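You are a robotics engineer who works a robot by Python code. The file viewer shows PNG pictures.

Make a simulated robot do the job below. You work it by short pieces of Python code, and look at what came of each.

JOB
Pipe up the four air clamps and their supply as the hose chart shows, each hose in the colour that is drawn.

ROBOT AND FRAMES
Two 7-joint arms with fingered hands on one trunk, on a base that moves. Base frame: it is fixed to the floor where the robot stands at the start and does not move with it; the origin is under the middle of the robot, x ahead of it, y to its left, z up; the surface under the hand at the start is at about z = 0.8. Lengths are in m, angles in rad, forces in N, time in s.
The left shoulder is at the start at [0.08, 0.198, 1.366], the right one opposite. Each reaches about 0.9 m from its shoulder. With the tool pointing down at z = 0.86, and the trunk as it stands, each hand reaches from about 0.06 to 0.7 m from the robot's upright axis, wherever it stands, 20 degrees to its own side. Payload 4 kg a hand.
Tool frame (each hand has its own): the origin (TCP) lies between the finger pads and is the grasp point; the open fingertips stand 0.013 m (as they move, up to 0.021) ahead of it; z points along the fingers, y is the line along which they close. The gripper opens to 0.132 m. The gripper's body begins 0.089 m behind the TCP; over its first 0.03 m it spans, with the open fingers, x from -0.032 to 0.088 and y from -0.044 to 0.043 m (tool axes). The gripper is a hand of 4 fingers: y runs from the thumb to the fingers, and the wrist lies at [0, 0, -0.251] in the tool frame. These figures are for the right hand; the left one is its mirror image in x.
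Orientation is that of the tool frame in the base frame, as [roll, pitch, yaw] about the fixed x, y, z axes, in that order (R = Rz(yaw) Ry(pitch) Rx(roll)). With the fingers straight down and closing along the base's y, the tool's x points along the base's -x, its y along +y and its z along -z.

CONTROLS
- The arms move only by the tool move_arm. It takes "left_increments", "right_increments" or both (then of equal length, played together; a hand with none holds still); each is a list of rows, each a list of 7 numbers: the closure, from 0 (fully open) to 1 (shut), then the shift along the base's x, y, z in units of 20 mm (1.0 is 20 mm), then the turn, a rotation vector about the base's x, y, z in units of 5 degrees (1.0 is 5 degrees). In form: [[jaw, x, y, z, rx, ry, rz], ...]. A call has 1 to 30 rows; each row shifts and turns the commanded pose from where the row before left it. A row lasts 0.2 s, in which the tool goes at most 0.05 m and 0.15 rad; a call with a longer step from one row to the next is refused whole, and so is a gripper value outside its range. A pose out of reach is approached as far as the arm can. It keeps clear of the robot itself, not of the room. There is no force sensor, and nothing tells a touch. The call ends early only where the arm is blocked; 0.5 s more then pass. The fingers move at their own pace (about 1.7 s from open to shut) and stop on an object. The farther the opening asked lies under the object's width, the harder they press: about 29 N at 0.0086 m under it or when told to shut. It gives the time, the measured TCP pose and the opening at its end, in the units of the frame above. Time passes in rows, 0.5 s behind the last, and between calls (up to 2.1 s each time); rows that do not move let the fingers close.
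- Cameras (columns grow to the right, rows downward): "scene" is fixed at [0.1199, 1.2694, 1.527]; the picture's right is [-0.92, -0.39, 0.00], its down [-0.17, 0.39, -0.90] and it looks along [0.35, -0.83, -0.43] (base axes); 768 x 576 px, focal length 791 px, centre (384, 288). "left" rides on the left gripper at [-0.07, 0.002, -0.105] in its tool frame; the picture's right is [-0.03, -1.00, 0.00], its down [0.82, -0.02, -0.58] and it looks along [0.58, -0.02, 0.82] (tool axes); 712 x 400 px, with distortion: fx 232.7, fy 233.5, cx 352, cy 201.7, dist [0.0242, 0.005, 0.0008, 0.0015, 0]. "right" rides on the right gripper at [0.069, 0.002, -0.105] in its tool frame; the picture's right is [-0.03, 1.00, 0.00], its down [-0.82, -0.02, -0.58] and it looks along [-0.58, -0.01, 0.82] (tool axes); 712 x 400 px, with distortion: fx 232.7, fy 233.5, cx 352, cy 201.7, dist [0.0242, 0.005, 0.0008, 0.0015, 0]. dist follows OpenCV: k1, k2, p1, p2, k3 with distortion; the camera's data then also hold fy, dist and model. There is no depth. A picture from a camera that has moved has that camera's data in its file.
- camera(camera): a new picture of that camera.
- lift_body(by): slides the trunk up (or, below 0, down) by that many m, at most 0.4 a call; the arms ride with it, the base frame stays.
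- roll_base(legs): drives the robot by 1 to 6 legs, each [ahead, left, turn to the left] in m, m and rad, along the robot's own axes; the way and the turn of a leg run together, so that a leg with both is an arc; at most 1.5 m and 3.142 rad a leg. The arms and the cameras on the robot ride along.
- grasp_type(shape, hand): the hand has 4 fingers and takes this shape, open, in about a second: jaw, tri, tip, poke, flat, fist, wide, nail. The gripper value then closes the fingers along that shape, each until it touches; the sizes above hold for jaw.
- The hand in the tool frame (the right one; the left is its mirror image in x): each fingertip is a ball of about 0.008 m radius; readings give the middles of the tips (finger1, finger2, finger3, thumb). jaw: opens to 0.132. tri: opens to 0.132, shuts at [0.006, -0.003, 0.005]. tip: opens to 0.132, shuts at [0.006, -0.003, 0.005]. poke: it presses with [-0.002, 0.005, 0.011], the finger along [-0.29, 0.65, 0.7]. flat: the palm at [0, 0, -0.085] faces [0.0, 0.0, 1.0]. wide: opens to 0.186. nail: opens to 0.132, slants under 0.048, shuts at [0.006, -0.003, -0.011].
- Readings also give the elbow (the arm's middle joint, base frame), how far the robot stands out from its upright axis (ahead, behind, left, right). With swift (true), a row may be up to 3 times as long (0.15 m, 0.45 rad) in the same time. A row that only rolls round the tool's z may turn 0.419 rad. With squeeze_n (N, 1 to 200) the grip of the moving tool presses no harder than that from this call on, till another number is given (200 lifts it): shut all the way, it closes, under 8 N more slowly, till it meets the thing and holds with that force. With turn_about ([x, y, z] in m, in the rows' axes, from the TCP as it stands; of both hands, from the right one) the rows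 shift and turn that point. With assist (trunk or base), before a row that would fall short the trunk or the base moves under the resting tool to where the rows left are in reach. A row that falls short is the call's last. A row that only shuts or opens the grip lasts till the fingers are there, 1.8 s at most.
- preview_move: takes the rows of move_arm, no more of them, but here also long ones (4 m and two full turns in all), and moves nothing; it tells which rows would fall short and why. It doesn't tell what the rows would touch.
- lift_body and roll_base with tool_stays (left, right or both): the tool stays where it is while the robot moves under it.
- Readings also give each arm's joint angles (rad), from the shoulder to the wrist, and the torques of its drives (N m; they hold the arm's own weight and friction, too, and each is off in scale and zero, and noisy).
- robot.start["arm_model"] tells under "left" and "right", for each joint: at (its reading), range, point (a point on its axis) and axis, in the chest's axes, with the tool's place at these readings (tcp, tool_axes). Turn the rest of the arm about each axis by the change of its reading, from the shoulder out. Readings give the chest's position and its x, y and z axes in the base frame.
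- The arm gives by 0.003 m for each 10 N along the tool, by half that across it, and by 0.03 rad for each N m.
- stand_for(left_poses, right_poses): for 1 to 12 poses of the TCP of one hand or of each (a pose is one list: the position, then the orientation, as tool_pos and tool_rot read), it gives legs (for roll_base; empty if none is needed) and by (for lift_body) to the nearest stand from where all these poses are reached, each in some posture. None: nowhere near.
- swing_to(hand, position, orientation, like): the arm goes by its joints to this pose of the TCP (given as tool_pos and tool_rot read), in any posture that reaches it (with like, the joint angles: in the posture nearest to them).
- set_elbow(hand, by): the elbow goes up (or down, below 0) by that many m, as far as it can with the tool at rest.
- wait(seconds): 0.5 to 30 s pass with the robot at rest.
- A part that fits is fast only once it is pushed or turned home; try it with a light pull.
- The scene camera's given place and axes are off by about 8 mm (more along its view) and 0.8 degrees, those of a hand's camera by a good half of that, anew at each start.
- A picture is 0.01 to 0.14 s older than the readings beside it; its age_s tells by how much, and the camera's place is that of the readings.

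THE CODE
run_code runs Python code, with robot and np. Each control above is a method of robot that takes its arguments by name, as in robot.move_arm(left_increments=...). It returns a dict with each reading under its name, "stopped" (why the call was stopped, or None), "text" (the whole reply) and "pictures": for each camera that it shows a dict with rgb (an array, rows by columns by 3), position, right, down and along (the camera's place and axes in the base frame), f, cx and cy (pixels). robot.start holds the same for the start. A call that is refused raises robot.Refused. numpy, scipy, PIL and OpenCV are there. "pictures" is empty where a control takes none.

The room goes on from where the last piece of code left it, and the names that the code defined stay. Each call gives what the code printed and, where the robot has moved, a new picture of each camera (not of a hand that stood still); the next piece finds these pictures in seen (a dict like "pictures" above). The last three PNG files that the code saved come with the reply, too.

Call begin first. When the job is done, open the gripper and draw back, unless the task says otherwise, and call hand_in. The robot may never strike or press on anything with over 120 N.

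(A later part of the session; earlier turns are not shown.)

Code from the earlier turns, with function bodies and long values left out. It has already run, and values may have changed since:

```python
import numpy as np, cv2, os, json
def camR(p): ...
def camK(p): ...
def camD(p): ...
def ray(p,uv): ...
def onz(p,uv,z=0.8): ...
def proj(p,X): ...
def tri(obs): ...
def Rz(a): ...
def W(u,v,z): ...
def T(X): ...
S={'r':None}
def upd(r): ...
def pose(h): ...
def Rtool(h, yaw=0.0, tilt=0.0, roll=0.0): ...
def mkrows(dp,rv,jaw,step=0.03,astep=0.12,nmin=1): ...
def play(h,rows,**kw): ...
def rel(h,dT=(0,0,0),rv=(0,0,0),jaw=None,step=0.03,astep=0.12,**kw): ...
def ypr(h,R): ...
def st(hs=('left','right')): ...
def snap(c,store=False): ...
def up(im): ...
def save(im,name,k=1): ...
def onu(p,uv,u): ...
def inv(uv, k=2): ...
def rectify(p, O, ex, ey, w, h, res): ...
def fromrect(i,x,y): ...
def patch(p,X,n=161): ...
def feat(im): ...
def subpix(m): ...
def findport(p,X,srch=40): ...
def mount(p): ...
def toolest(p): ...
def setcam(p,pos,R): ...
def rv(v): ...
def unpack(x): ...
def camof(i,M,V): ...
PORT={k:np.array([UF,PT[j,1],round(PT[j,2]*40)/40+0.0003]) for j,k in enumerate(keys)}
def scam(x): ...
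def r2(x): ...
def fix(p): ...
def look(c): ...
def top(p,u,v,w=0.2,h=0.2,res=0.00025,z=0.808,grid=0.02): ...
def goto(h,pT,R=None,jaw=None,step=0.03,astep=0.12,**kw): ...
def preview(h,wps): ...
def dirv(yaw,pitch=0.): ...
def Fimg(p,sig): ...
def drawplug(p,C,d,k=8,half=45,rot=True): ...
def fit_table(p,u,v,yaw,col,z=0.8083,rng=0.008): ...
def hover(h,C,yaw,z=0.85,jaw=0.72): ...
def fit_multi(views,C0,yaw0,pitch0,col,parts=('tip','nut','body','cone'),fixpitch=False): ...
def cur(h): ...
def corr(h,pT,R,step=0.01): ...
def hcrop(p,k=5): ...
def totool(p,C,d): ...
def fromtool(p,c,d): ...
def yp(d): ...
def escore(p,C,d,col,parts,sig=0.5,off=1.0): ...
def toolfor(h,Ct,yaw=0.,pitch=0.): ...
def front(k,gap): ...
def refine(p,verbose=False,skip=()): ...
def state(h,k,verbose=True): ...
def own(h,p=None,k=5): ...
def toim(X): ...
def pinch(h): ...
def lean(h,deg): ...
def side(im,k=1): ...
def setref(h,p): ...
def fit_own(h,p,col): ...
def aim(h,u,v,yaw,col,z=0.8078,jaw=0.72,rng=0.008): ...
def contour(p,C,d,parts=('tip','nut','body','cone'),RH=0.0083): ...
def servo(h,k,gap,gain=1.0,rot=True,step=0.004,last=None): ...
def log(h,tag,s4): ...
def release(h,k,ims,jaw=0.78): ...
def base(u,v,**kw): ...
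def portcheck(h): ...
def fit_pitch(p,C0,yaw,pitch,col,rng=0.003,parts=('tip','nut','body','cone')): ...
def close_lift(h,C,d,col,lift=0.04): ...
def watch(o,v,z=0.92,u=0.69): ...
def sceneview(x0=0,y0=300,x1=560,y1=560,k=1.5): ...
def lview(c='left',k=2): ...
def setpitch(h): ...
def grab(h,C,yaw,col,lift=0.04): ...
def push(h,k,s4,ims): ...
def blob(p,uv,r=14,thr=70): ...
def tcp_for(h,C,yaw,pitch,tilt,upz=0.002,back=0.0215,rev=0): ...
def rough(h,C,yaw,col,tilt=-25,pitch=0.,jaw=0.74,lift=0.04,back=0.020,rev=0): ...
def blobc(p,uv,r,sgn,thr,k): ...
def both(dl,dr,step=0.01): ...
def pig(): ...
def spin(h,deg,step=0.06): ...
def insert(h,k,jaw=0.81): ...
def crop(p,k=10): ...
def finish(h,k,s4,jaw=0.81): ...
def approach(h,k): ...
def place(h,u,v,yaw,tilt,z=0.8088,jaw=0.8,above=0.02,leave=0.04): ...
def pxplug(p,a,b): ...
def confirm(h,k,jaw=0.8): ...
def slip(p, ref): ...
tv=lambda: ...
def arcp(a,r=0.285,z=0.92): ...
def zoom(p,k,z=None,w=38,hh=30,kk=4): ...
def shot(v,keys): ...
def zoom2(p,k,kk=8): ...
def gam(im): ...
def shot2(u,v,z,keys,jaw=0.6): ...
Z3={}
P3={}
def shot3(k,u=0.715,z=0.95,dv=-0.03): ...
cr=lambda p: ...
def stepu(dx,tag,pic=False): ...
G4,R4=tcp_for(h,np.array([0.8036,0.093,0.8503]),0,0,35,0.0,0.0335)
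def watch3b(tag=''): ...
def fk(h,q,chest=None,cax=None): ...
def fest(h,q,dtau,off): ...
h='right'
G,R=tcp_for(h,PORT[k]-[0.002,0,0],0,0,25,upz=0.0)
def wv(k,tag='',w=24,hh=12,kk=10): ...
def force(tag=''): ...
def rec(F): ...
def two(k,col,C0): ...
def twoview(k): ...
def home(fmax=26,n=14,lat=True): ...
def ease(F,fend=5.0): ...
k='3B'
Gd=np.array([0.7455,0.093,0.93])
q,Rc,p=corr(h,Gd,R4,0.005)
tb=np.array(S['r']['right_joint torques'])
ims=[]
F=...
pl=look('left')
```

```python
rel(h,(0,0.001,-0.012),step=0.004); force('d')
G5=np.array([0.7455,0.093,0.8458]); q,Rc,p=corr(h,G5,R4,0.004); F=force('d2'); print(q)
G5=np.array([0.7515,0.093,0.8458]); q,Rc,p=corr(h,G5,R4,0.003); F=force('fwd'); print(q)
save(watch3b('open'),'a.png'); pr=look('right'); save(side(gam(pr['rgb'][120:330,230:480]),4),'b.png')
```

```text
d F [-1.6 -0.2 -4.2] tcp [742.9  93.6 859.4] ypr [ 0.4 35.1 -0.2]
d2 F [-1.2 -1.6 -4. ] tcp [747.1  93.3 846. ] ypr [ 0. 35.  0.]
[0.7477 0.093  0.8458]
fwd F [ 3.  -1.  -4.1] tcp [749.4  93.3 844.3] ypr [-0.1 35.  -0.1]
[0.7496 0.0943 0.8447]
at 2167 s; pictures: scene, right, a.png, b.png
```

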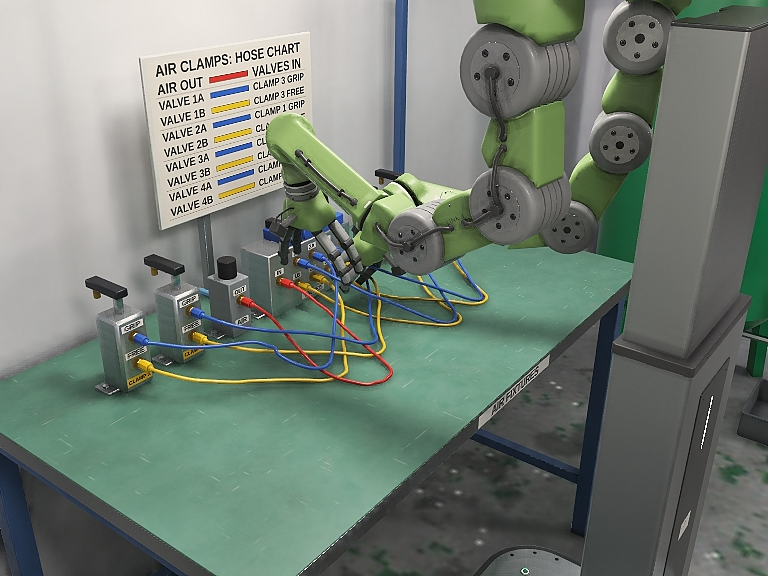

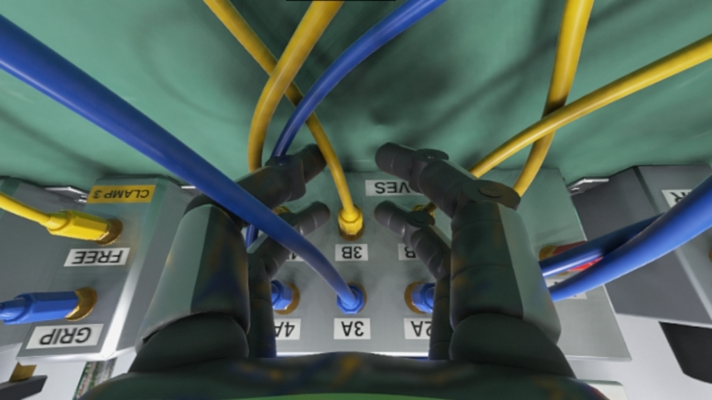

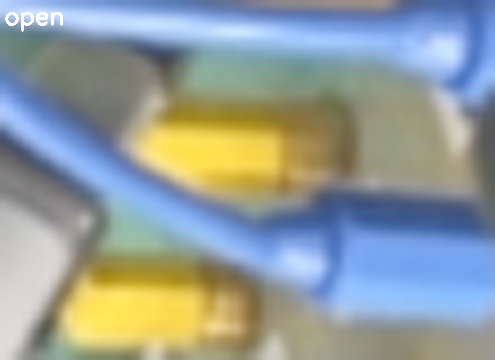

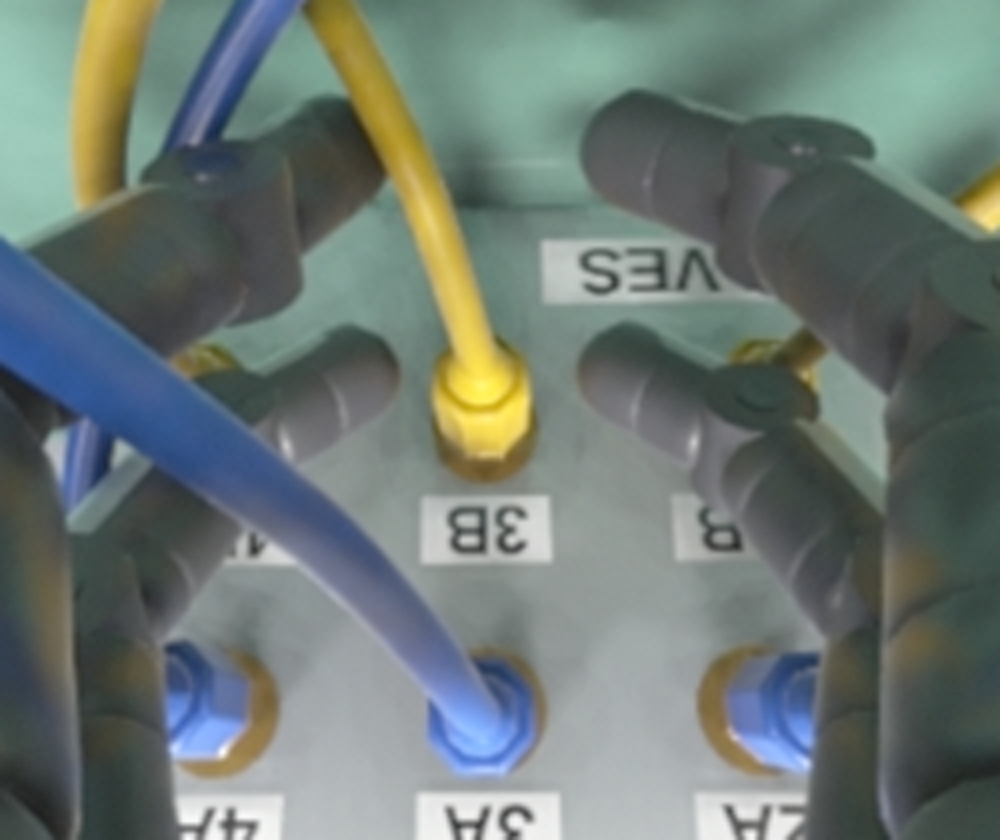

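```python
rel(h,(0.0005,-0.0008,0.0005),step=0.002)
rel(h,jaw=0.88); rel(h,jaw=1.0); upd(robot.wait(seconds=0.5)); F=force('shut'); ims=[watch3b('shut')]
for i in range(9):
    rel(h,(0.002,0,0.0004),step=0.003); F=force(f'push{i}')
    if F[0]>28: break
ims.append(watch3b('%.0f N'%F[0]))
pr=look('right'); save(side(gam(pr['rgb'][120:330,230:480]),4),'b.png')
F=ease(F,fend=9.0); ims.append(watch3b('%.0f N'%F[0]))
rel(h,jaw=0.82); upd(robot.wait(seconds=0.5)); force('open'); ims.append(watch3b('open'))
save(np.vstack([np.hstack(ims[:2]),np.hstack(ims[2:4])]),'a.png')
```

```text
shut F [ 4.3 -0.7 -3.1] tcp [749.3  92.1 846.3] ypr [-0.2 35.1  0.2]
push0 F [ 8.6 -0.2 -3.9] tcp [749.3  92.1 846.2] ypr [-0.1 34.8  0.2]
push1 F [11.8 -0.7 -3.7] tcp [749.4  92.1 846.1] ypr [-0.2 34.8  0.1]
push2 F [15.1 -0.8 -4.1] tcp [749.4  92.1 846. ] ypr [-0.2 34.7  0.1]
push3 F [19.6 -1.3 -4.5] tcp [750.4  91.2 846.6] ypr [-0.2 34.7  0.1]
push4 F [23.  -2.8 -5.3] tcp [750.6  91.  846.6] ypr [-0.2 34.7  0.1]
push5 F [23.8 -1.4 -3.2] tcp [750.7  91.  846.7] ypr [-0.2 34.7  0.1]
push6 F [29.7 -2.4 -6. ] tcp [751.  91. 847.] ypr [-0.1 34.6  0.3]
ease0 F [20.7 -1.  -1.9] tcp [750.1  92.4 846.8] ypr [-0.1 34.6  0.3]
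ease1 F [16.1  0.  -3. ] tcp [750.1  92.5 846.8] ypr [-0.3 34.7  0.1]
ease2 F [ 9.6 -1.9 -2. ] tcp [750.   92.4 846.9] ypr [-0.3 34.7  0.1]
ease3 F [ 5.9 -2.2 -1.2] tcp [750.   92.3 847. ] ypr [-0.  34.9  0.3]
open F [ 3.3 -0.6 -1.6] tcp [751.7  91.1 846.6] ypr [-0.3 35.   0.2]
at 2177 s; pictures: scene, right, b.png, a.png
```

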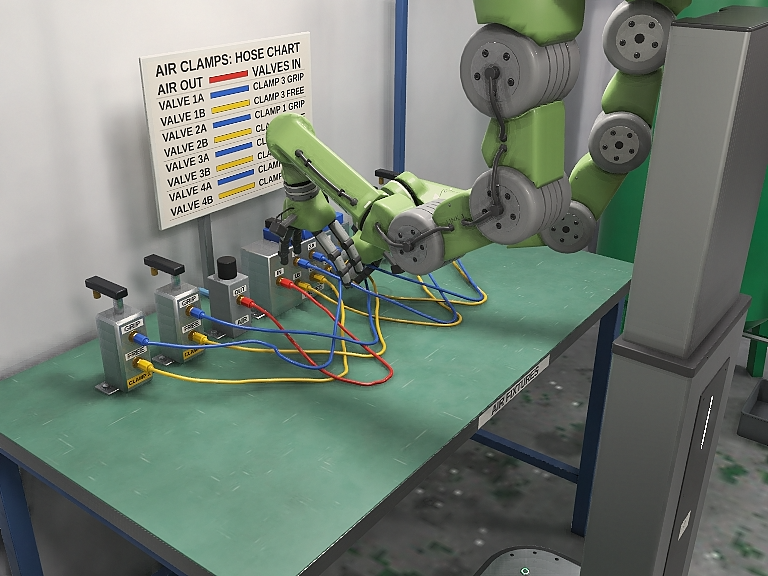

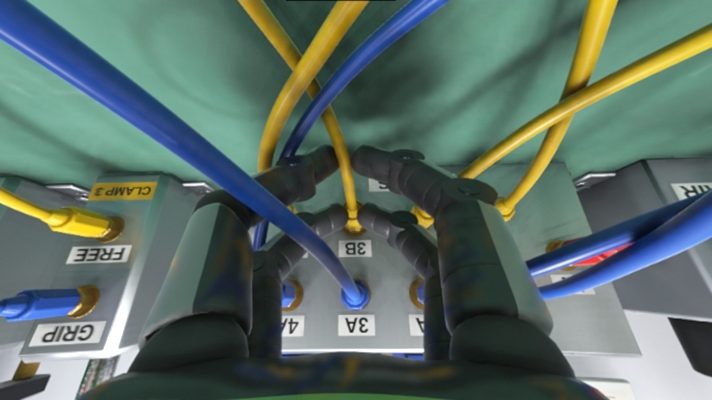

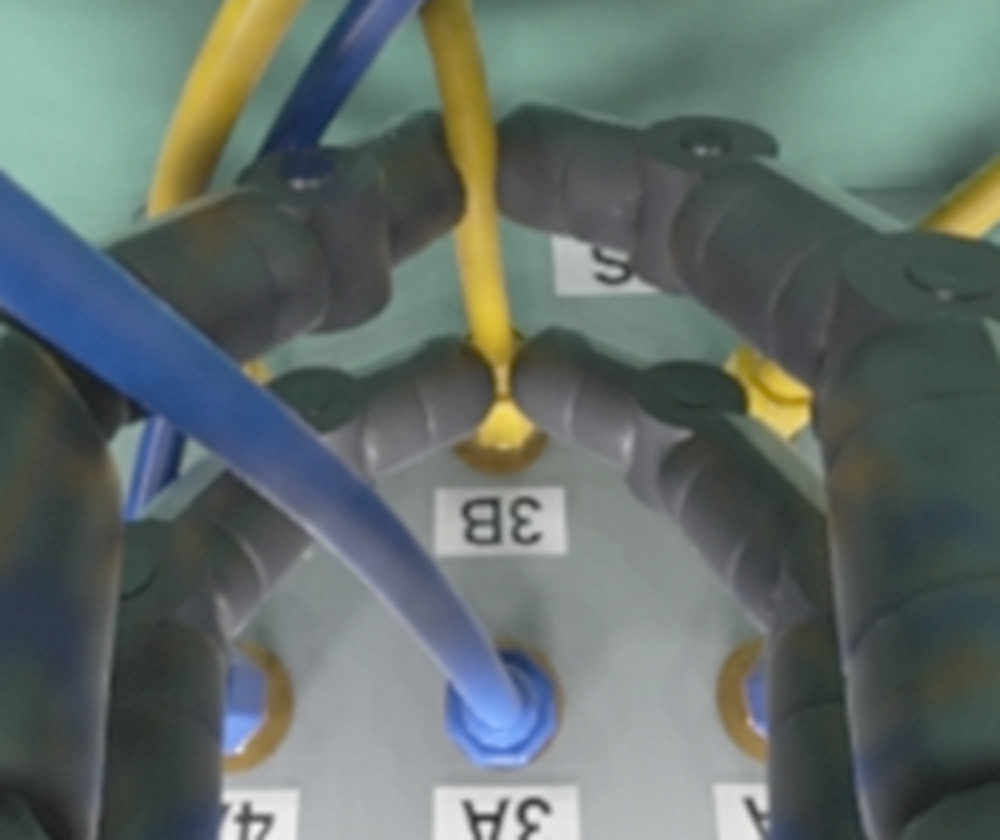

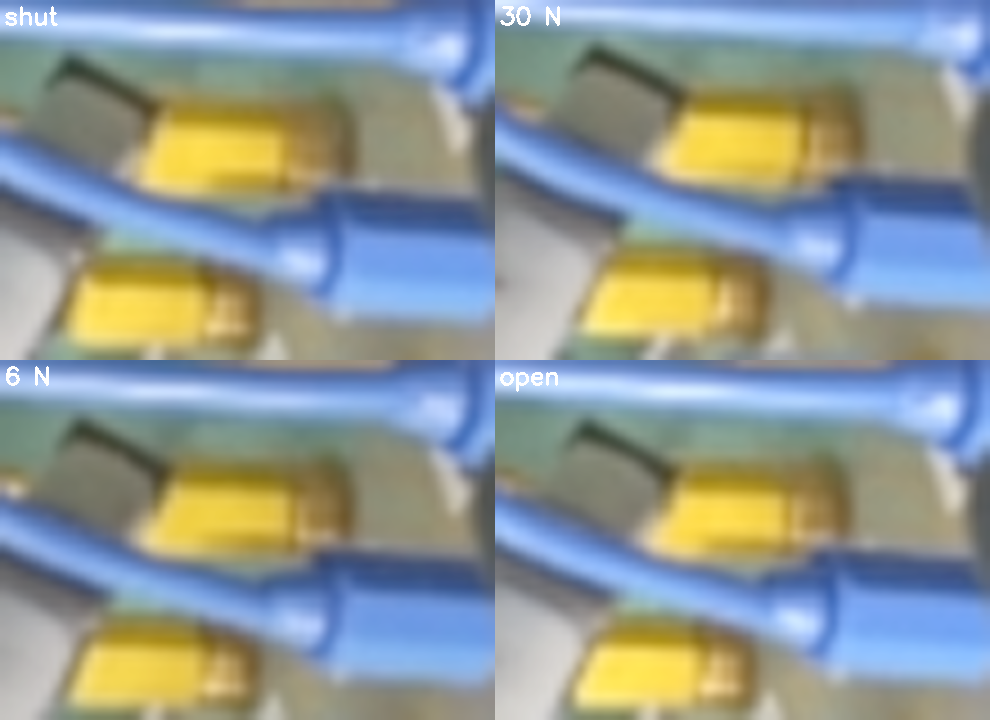

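```python
rel(h,jaw=0.74); upd(robot.wait(seconds=0.7)); force('open'); print(S['r']['right_gripper_width'])
save(watch3b('open'),'a.png'); pr=look('right'); save(side(gam(pr['rgb'][120:330,230:480]),4),'b.png')
```

```text
open F [ 2.7 -1.1 -1.5] tcp [751.7  91.9 847.5] ypr [-0.3 35.   0.2]
0.0183
at 2179 s; pictures: scene, right, a.png, b.png
```

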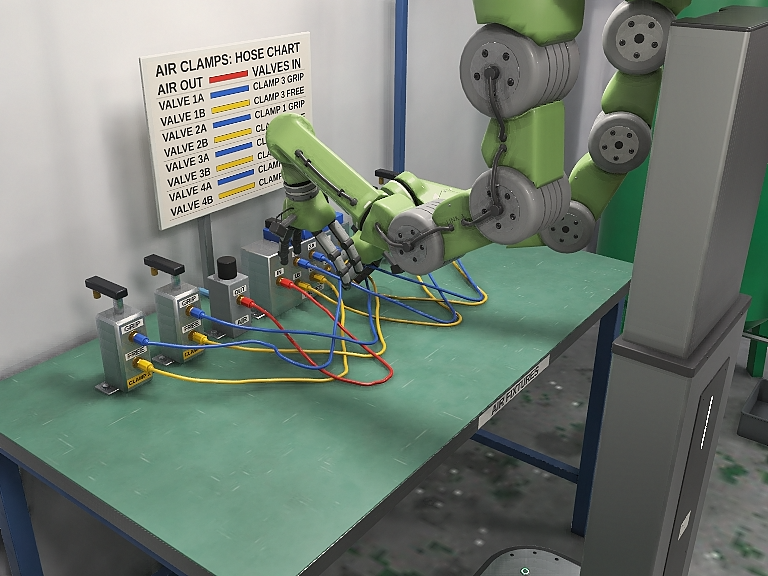

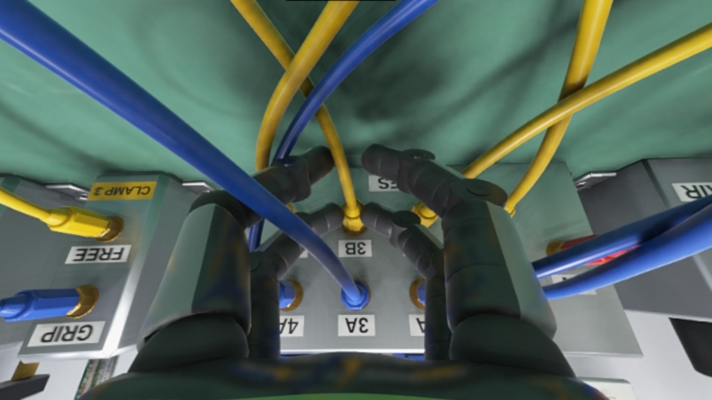

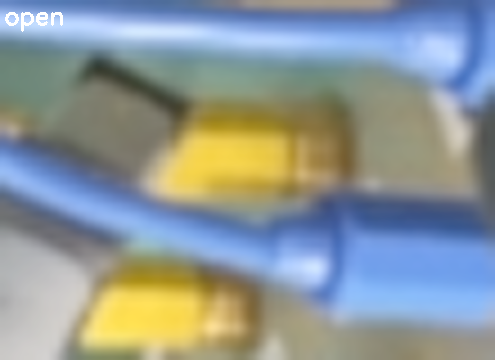

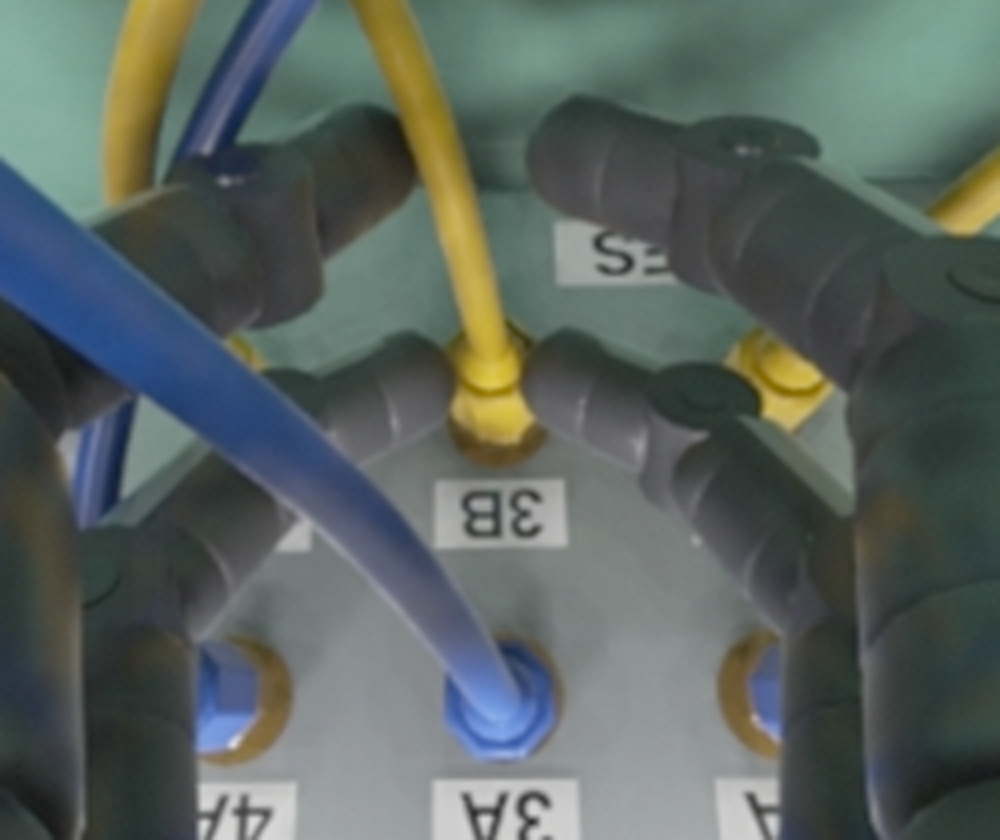

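```python
rel(h,(-0.006,0,0.002),step=0.003); force('b0'); print(S['r']['right_gripper_width'])
rel(h,(-0.006,0,0.004),step=0.003); force('b1'); print(S['r']['right_gripper_width'])
ims=[look('right')['rgb'][0:330,120:600]]
for i in range(2):
    rel(h,(-0.006,0,0.02),step=0.004); F=force(f'up{i}'); ims.append(look('right')['rgb'][0:330,120:600])
    if np.linalg.norm(F)>8: break
save(np.hstack(ims),'a.png'); save(watch3b('out'),'b.png')
```

```text
b0 F [-1.3 -1.1 -1.2] tcp [749.6  91.5 849.7] ypr [-0.1 34.9  0.2]
0.0179
b1 F [-0.  -0.6 -1.6] tcp [741.4  89.3 854.1] ypr [-0.2 34.9  0. ]
0.0182
up0 F [ 0.8 -0.6 -1.2] tcp [734.6  93.5 873.9] ypr [-0.2 35.1  0.2]
up1 F [ 0.5 -0.4 -1.2] tcp [729.4  90.3 893.7] ypr [-0.2 35.1  0.3]
at 2184 s; pictures: scene, right, a.png, b.png
```

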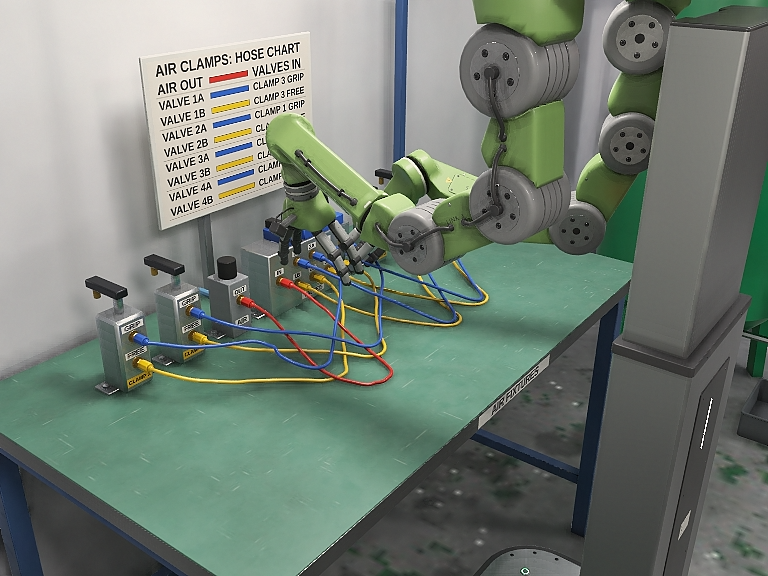

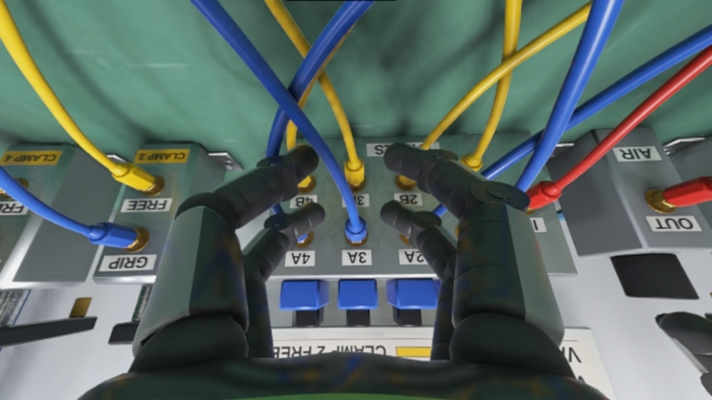

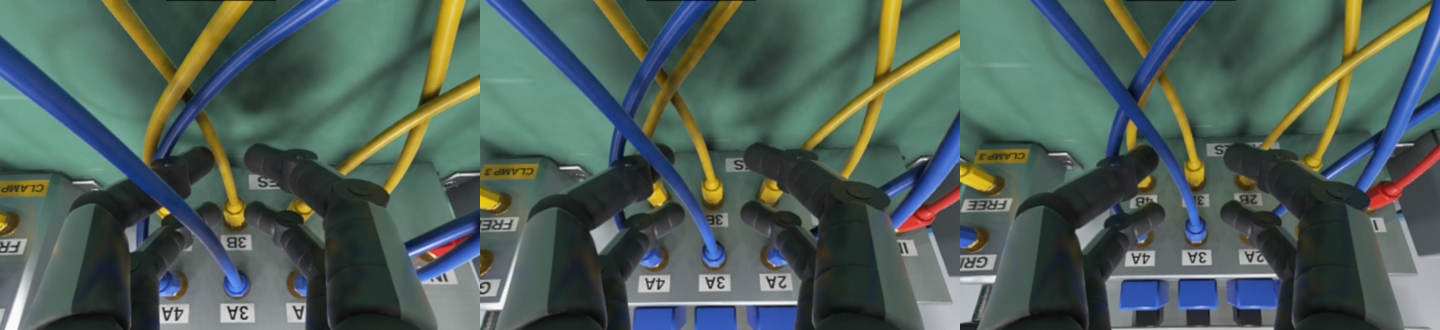

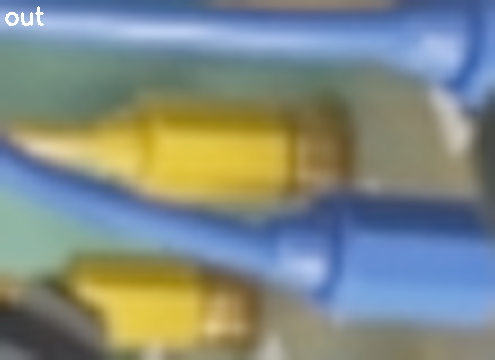

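```python
for i in range(3):
    rel(h,(-0.005,-0.001,0.02),step=0.005); F=force(f'up{i}')
    assert np.linalg.norm(F)<8
goto('right',(0.66,0.06,0.99),Rtool('right',0,25),step=0.02)
goto('right',(0.58,-0.28,1.0),Rtool('right',0,25),step=0.03)
ZU={}
def shot4(k,ku=None):
    shot3(k)
    if ku: ZU[ku]=gam(zoom(P3[k],ku,w=35,hh=24,kk=7))[:336,:486]
goto('left',(0.70,0.24,0.96),Rtool('left',-90,10),jaw=0.6,step=0.02)
for k,ku in (('1B','1A'),('2B','2A'),('3B','3A'),('4B','4A')): shot4(k,ku)
save(np.vstack([np.hstack([Z3['1B'],Z3['2B']]),np.hstack([Z3['3B'],Z3['4B']])]),'a.png')
save(np.vstack([np.hstack([ZU['1A'],ZU['2A']]),np.hstack([ZU['3A'],ZU['4A']])]),'b.png')
```

```text
up0 F [-0.1 -0.3 -0.8] tcp [722.9  89.1 912.8] ypr [-0.2 35.1  0.3]
up1 F [ 0.1 -0.3 -0.9] tcp [719.1  88.8 931.9] ypr [-0.1 35.1  0.3]
up2 F [-0.  -0.3 -1. ] tcp [713.2  89.  952. ] ypr [-0.2 35.   0.2]
at 2204 s; pictures: scene, right, left, a.png, b.png
```

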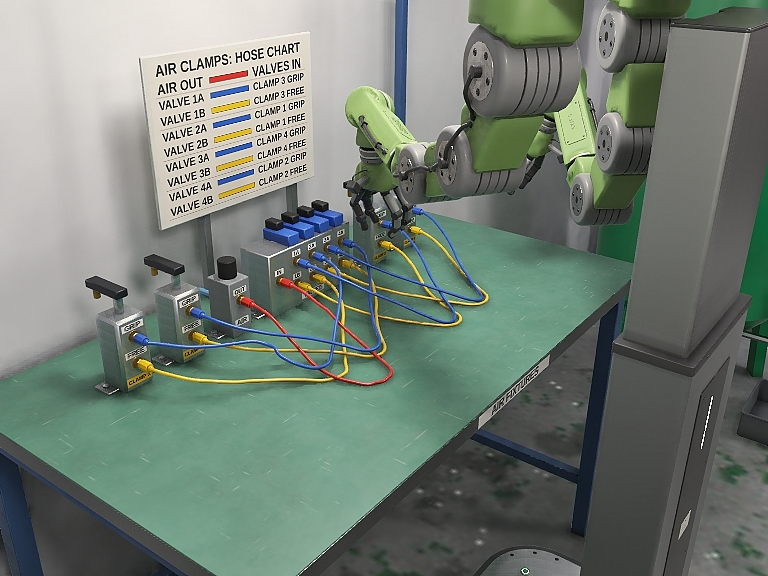

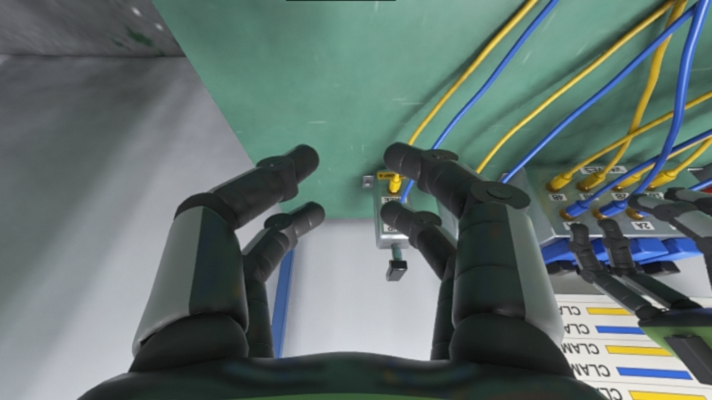

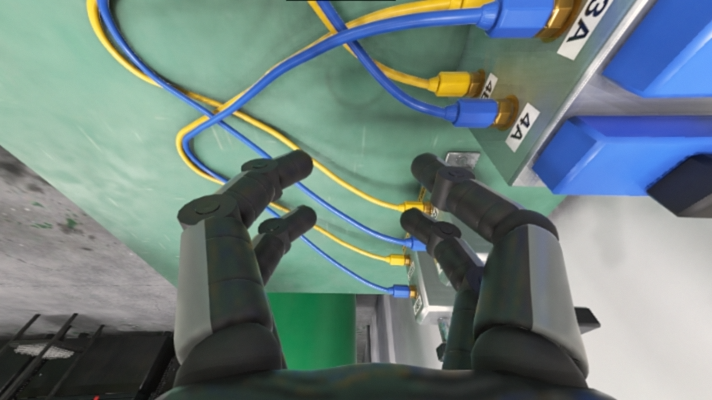

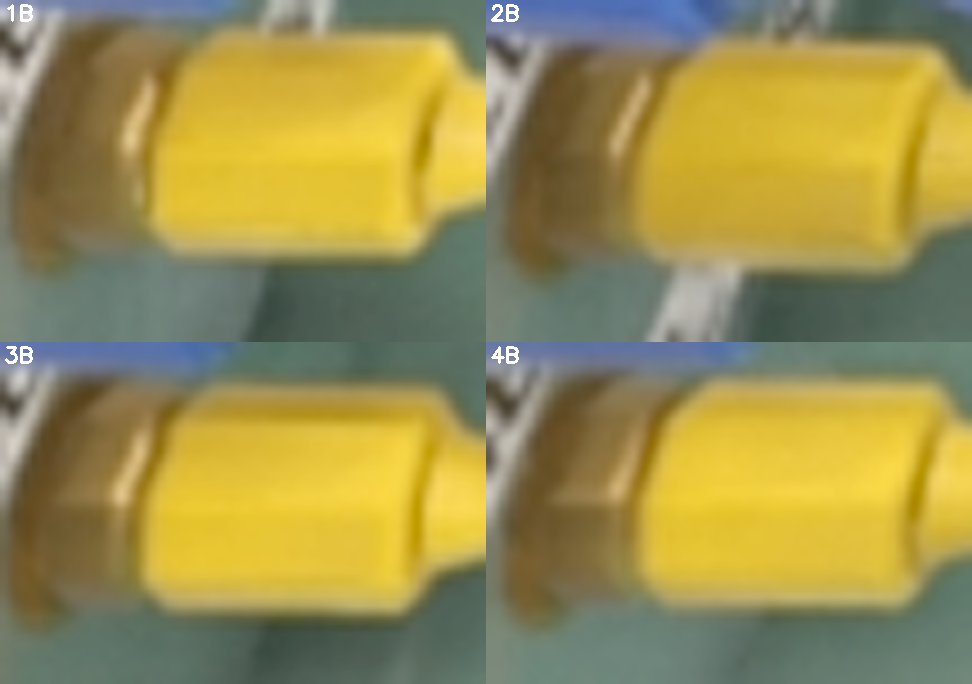

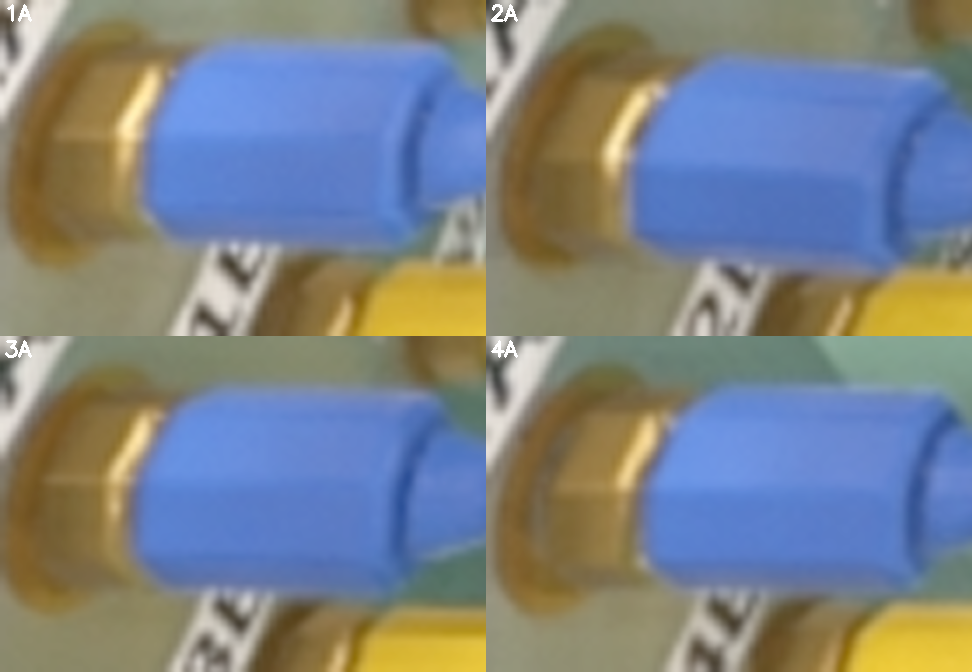

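```python
goto('left',(0.66,0.10,0.99),Rtool('left',-90,15),jaw=0.0,step=0.02)
goto('left',(0.665,0.33,0.99),Rtool('left',-90,15),step=0.03)
def over(k,tilt=25,jaw=0.78):
    global tb,G,R
    G,R=tcp_for(h,PORT[k]-[0.002,0,0],0,0,tilt,upz=0.0)
    assert goto(h,G+[-0.03,0,0.085],R,jaw=jaw,step=0.025)
    goto(h,G+[-0.003,0,0.04],R,step=0.012); corr(h,G+[0,0,0.025],R,0.008)
    tb=np.array(S['r'][h+'_joint torques'])
    q,Rc,p=corr(h,G,R,0.005); q,Rc,p=corr(h,G,R,0.003); print(k,'at',q,'want',G); F=force('down'); return F
h='right'; k='4A'; over(k)
pr=look('right'); save(side(gam(pr['rgb'][120:330,230:480]),4),'b.png')
```

```text
SHORT right 0.0071 0.002 ["right joints allow a turn about the tool's z of: [2.094, -4.189]"]
Traceback (most recent call last):
  File "code237", line 10, in <module>
    h='right'; k='4A'; over(k)
                       ~~~~^^^
  File "code237", line 6, in over
    assert goto(h,G+[-0.03,0,0.085],R,jaw=jaw,step=0.025)
           ~~~~^^^^^^^^^^^^^^^^^^^^^^^^^^^^^^^^^^^^^^^^^^
AssertionError
at 2212 s; pictures: scene, right, left
```

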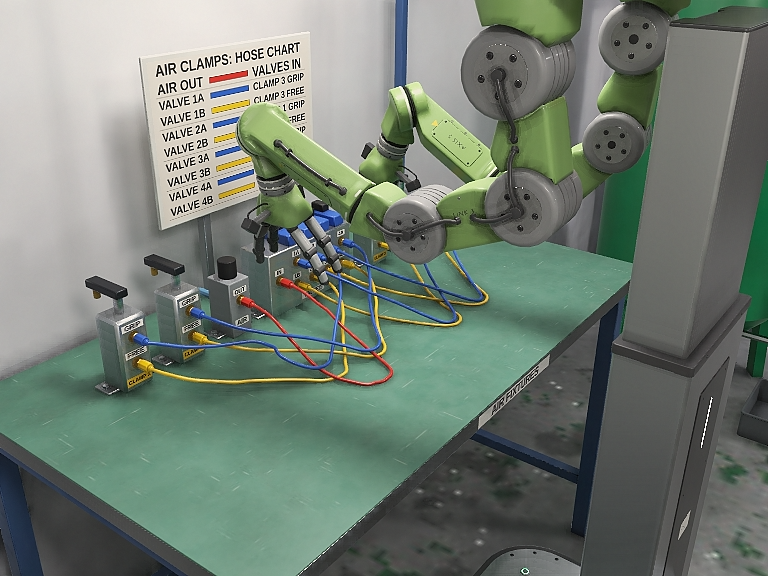

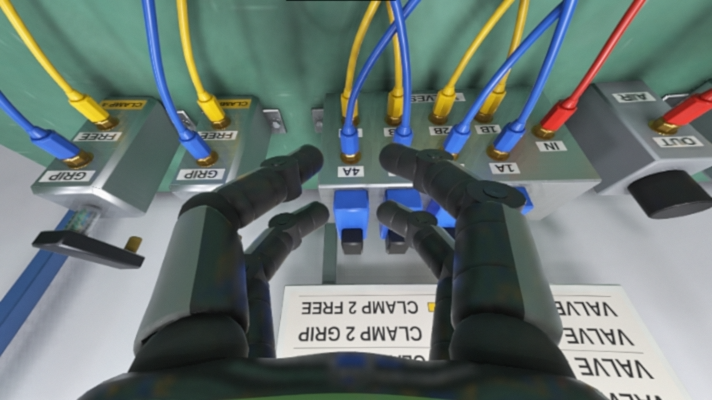

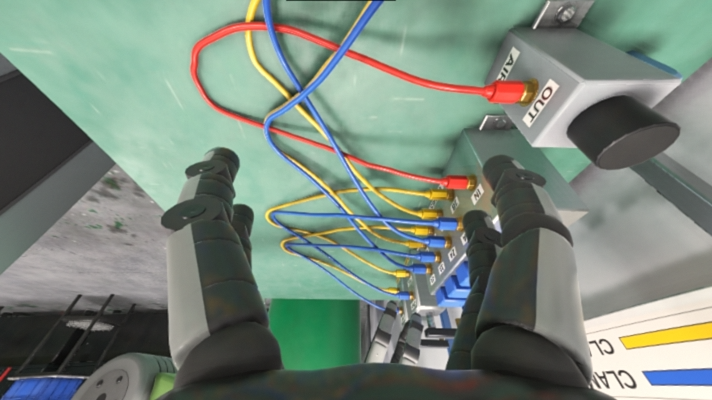

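```python
st('right'); over(k)
pr=look('right'); save(side(gam(pr['rgb'][120:330,230:480]),4),'b.png')
```

```text
right T [0.7401 0.0473 0.9849] yaw,tilt,roll [ 0.1 25.   0.1] w 0.0291 q [-0.208, 0.077, 0.431, 1.665, 2.306, 2.164, 0.979]
base [0.1615 0.1666] -0.7 chest z 1.367 t 2212.3
4A at [0.764  0.045  0.8958] want [0.7637 0.046  0.8972]
down F [ 1.1 -0.2 -3.2] tcp [763.7  44.6 895.3] ypr [-0.4 25.  -0. ]
at 2217 s; pictures: scene, right, b.png
```

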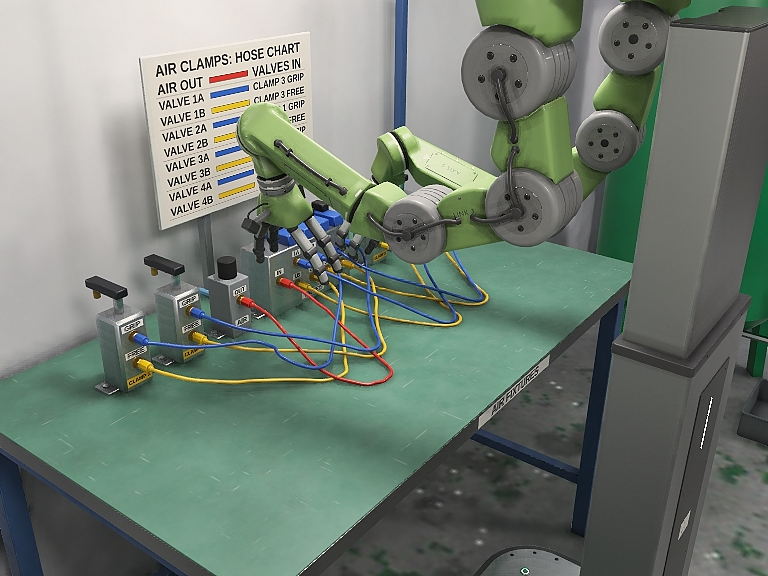

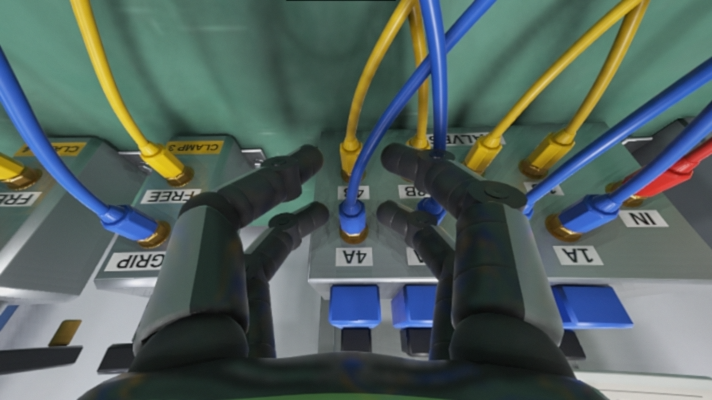

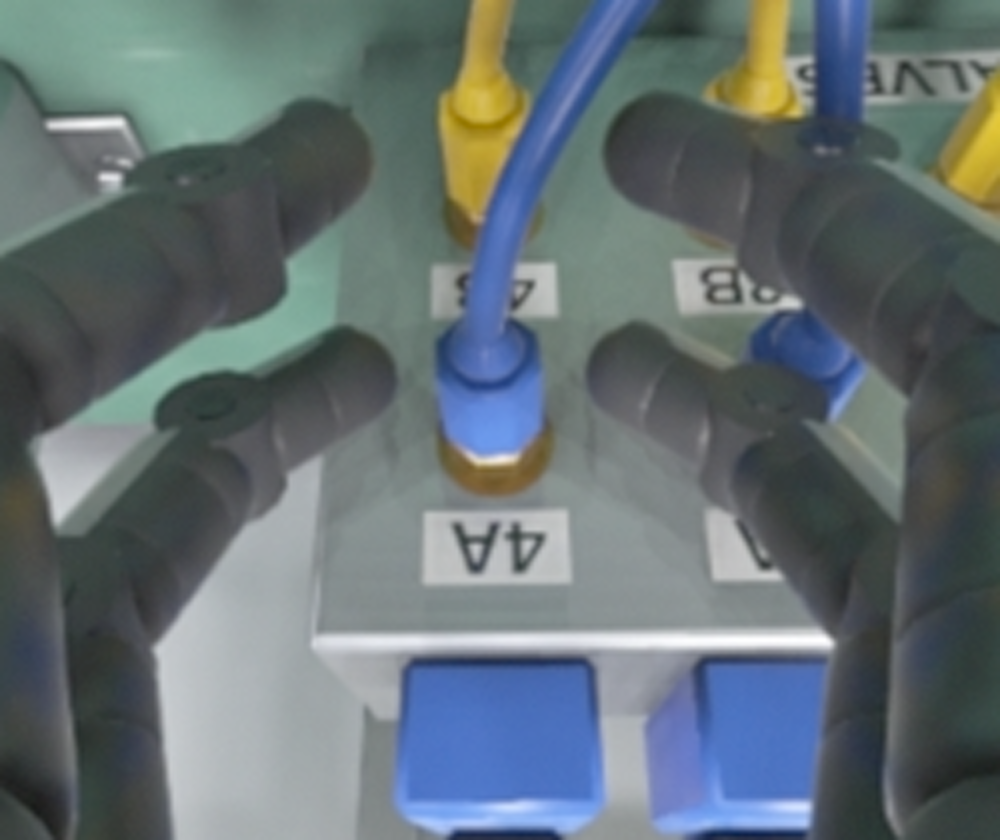

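```python
def press(k,fmax=24):
    oc=lambda: side(gam(look('right')['rgb'][180:270,315:390]),4)
    ims=[oc()]
    rel(h,jaw=0.87); rel(h,jaw=1.0); upd(robot.wait(seconds=0.5)); F=force('shut'); ims.append(oc())
    F=home(fmax,10); ims.append(oc())
    F=ease(F,fend=7.0)
    rel(h,jaw=0.78); upd(robot.wait(seconds=0.7)); force('open'); print('w',S['r'][h+'_gripper_width']); ims.append(oc())
    rel(h,(-0.002,0,0.02),step=0.005); force('up'); rel(h,(-0.025,0,0.055),step=0.015)
    return np.hstack(ims)
rel(h,(0,0.0005,0.0012),step=0.002)
save(press('4A'),'a.png')
k='2A'; over(k,jaw=0.8)
pr=look('right'); save(side(gam(pr['rgb'][120:330,230:480]),4),'b.png')
```

```text
shut F [-0.6  0.2  0.8] tcp [763.7  44.5 896.7] ypr [-0.3 25.  -0.2]
push0 F [4.3 1.2 0.3] tcp [763.9  44.8 897.1] ypr [-0.4 24.9 -0.2]
push1 F [8.6 0.5 0.8] tcp [764.2  45.7 897.3] ypr [-0.4 24.8 -0.1]
push2 F [12.3  0.3 -0.3] tcp [766.8  43.6 896.5] ypr [-0.3 24.8 -0.1]
push3 F [15.6  1.1 -1.5] tcp [765.7  45.8 896.7] ypr [-0.4 24.8 -0.1]
push4 F [18.8  1.2 -2.1] tcp [766.   45.7 896.7] ypr [-0.4 24.6 -0. ]
push5 F [21.2 -0.8 -2.6] tcp [766.1  45.5 896.7] ypr [-0.3 24.6  0. ]
push6 F [24.5  0.6 -3.3] tcp [767.1  44.7 896.9] ypr [-0.3 24.6  0. ]
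ease0 F [17.8  1.1 -1.8] tcp [766.9  44.8 896.9] ypr [-0.4 24.8 -0.1]
ease1 F [12.7  1.9 -1.3] tcp [766.6  44.8 897. ] ypr [-0.  24.7 -0.1]
ease2 F [ 7.7  1.  -0.2] tcp [766.3  43.  896.6] ypr [ 0.1 24.8 -0.1]
ease3 F [5.7 1.8 0.3] tcp [766.3  43.1 896.7] ypr [ 0.1 24.8 -0.1]
open F [-0.6  1.1 -0.3] tcp [768.   45.  898.1] ypr [ 0.2 24.8 -0. ]
w 0.0297
up F [ 0.2 -0.  -0.4] tcp [764.6  45.2 917.7] ypr [ 0.2 24.8 -0. ]
2A at [0.7643 0.1394 0.8976] want [0.7637 0.14   0.8972]
down F [ 0.2 -0.2 -1. ] tcp [764.6 139.2 897.3] ypr [-0.  25.2  0.2]
at 2236 s; pictures: scene, right, a.png, b.png
```

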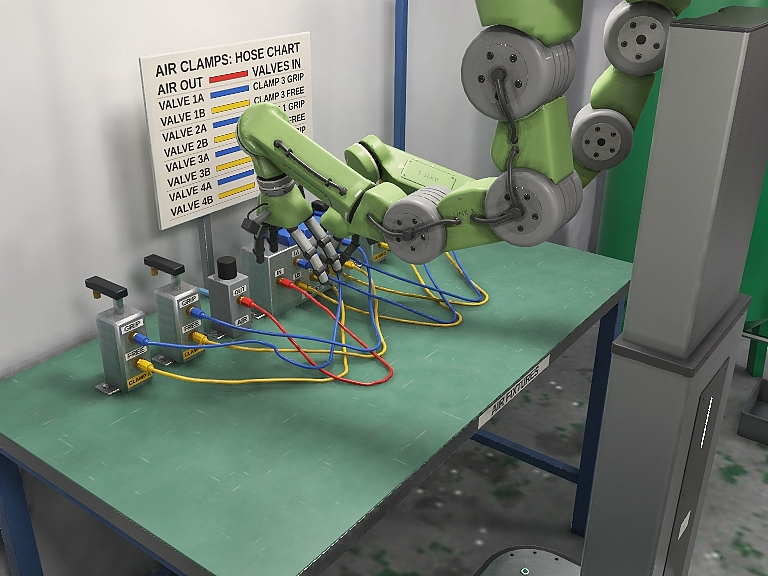

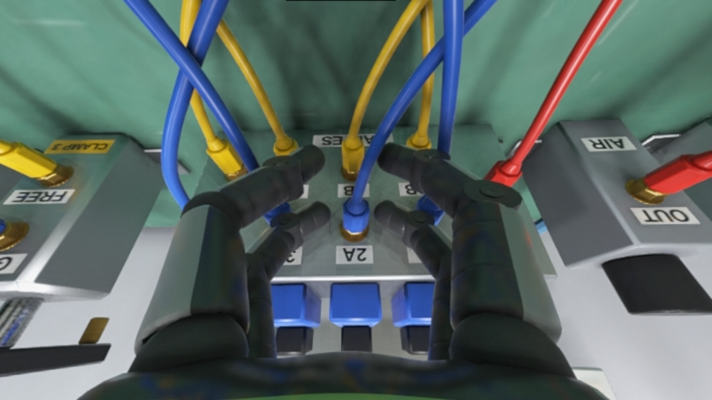

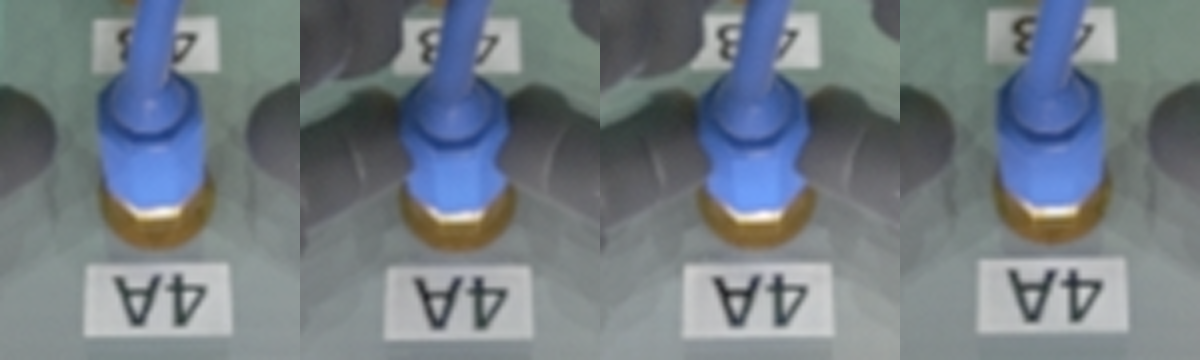

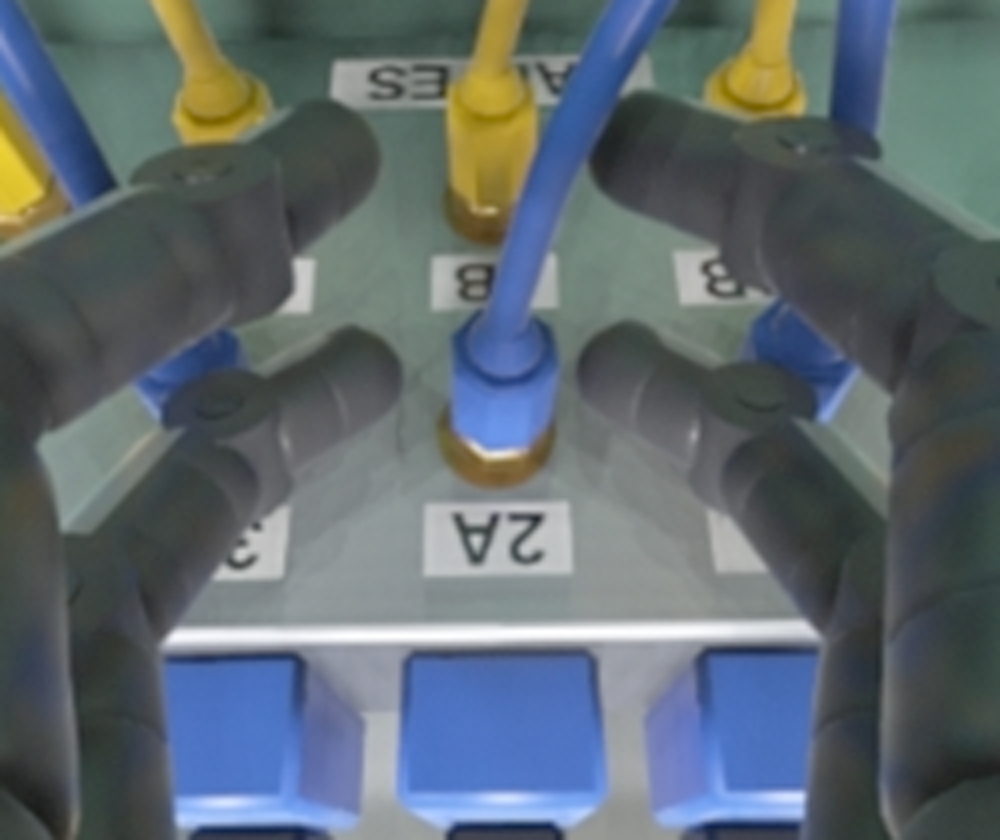

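```python
oc=lambda: side(gam(look('right')['rgb'][180:270,315:390]),4)
ims=[oc()]
rel(h,jaw=0.87); rel(h,jaw=1.0); upd(robot.wait(seconds=0.5)); F=force('shut'); ims.append(oc())
F=home(20,10); ims.append(oc())
for i in range(2):
    rel(h,(0,-0.001,0),step=0.002); F=force(f'side{i}'); ims.append(oc())
    if F[1]<-7: break
save(np.hstack(ims),'a.png')
```

```text
shut F [-2.4  0.2  2.7] tcp [764.3 138.6 895.1] ypr [-0.1 25.  -0. ]
push0 F [ 2.8 -0.3  1.3] tcp [766.2 137.8 895. ] ypr [-0.2 24.9  0.1]
push1 F [6.  1.1 0.7] tcp [766.4 138.  894.8] ypr [-0.2 24.9  0.1]
push2 F [9.3 0.7 0.8] tcp [766.2 138.6 895. ] ypr [-0.3 24.8  0.1]
push3 F [12.1  0.7  0.2] tcp [766.6 138.7 894.5] ypr [-0.3 24.8  0.1]
push4 F [16.   0.9 -0.9] tcp [767.6 139.1 895.2] ypr [-0.3 24.7  0. ]
push5 F [18.   2.3 -0.7] tcp [767.8 139.3 895.2] ypr [-0.3 24.7  0. ]
push6 F [21.   1.6  0.9] tcp [767.1 139.5 894.7] ypr [-0.3 24.6  0. ]
side0 F [23.6  1.9 -1.6] tcp [767.1 139.4 894.7] ypr [-0.3 24.6  0. ]
side1 F [22.3 -0.3 -2.3] tcp [767.2 139.  894.6] ypr [-0.2 24.7  0. ]
at 2243 s; pictures: scene, right, a.png
```

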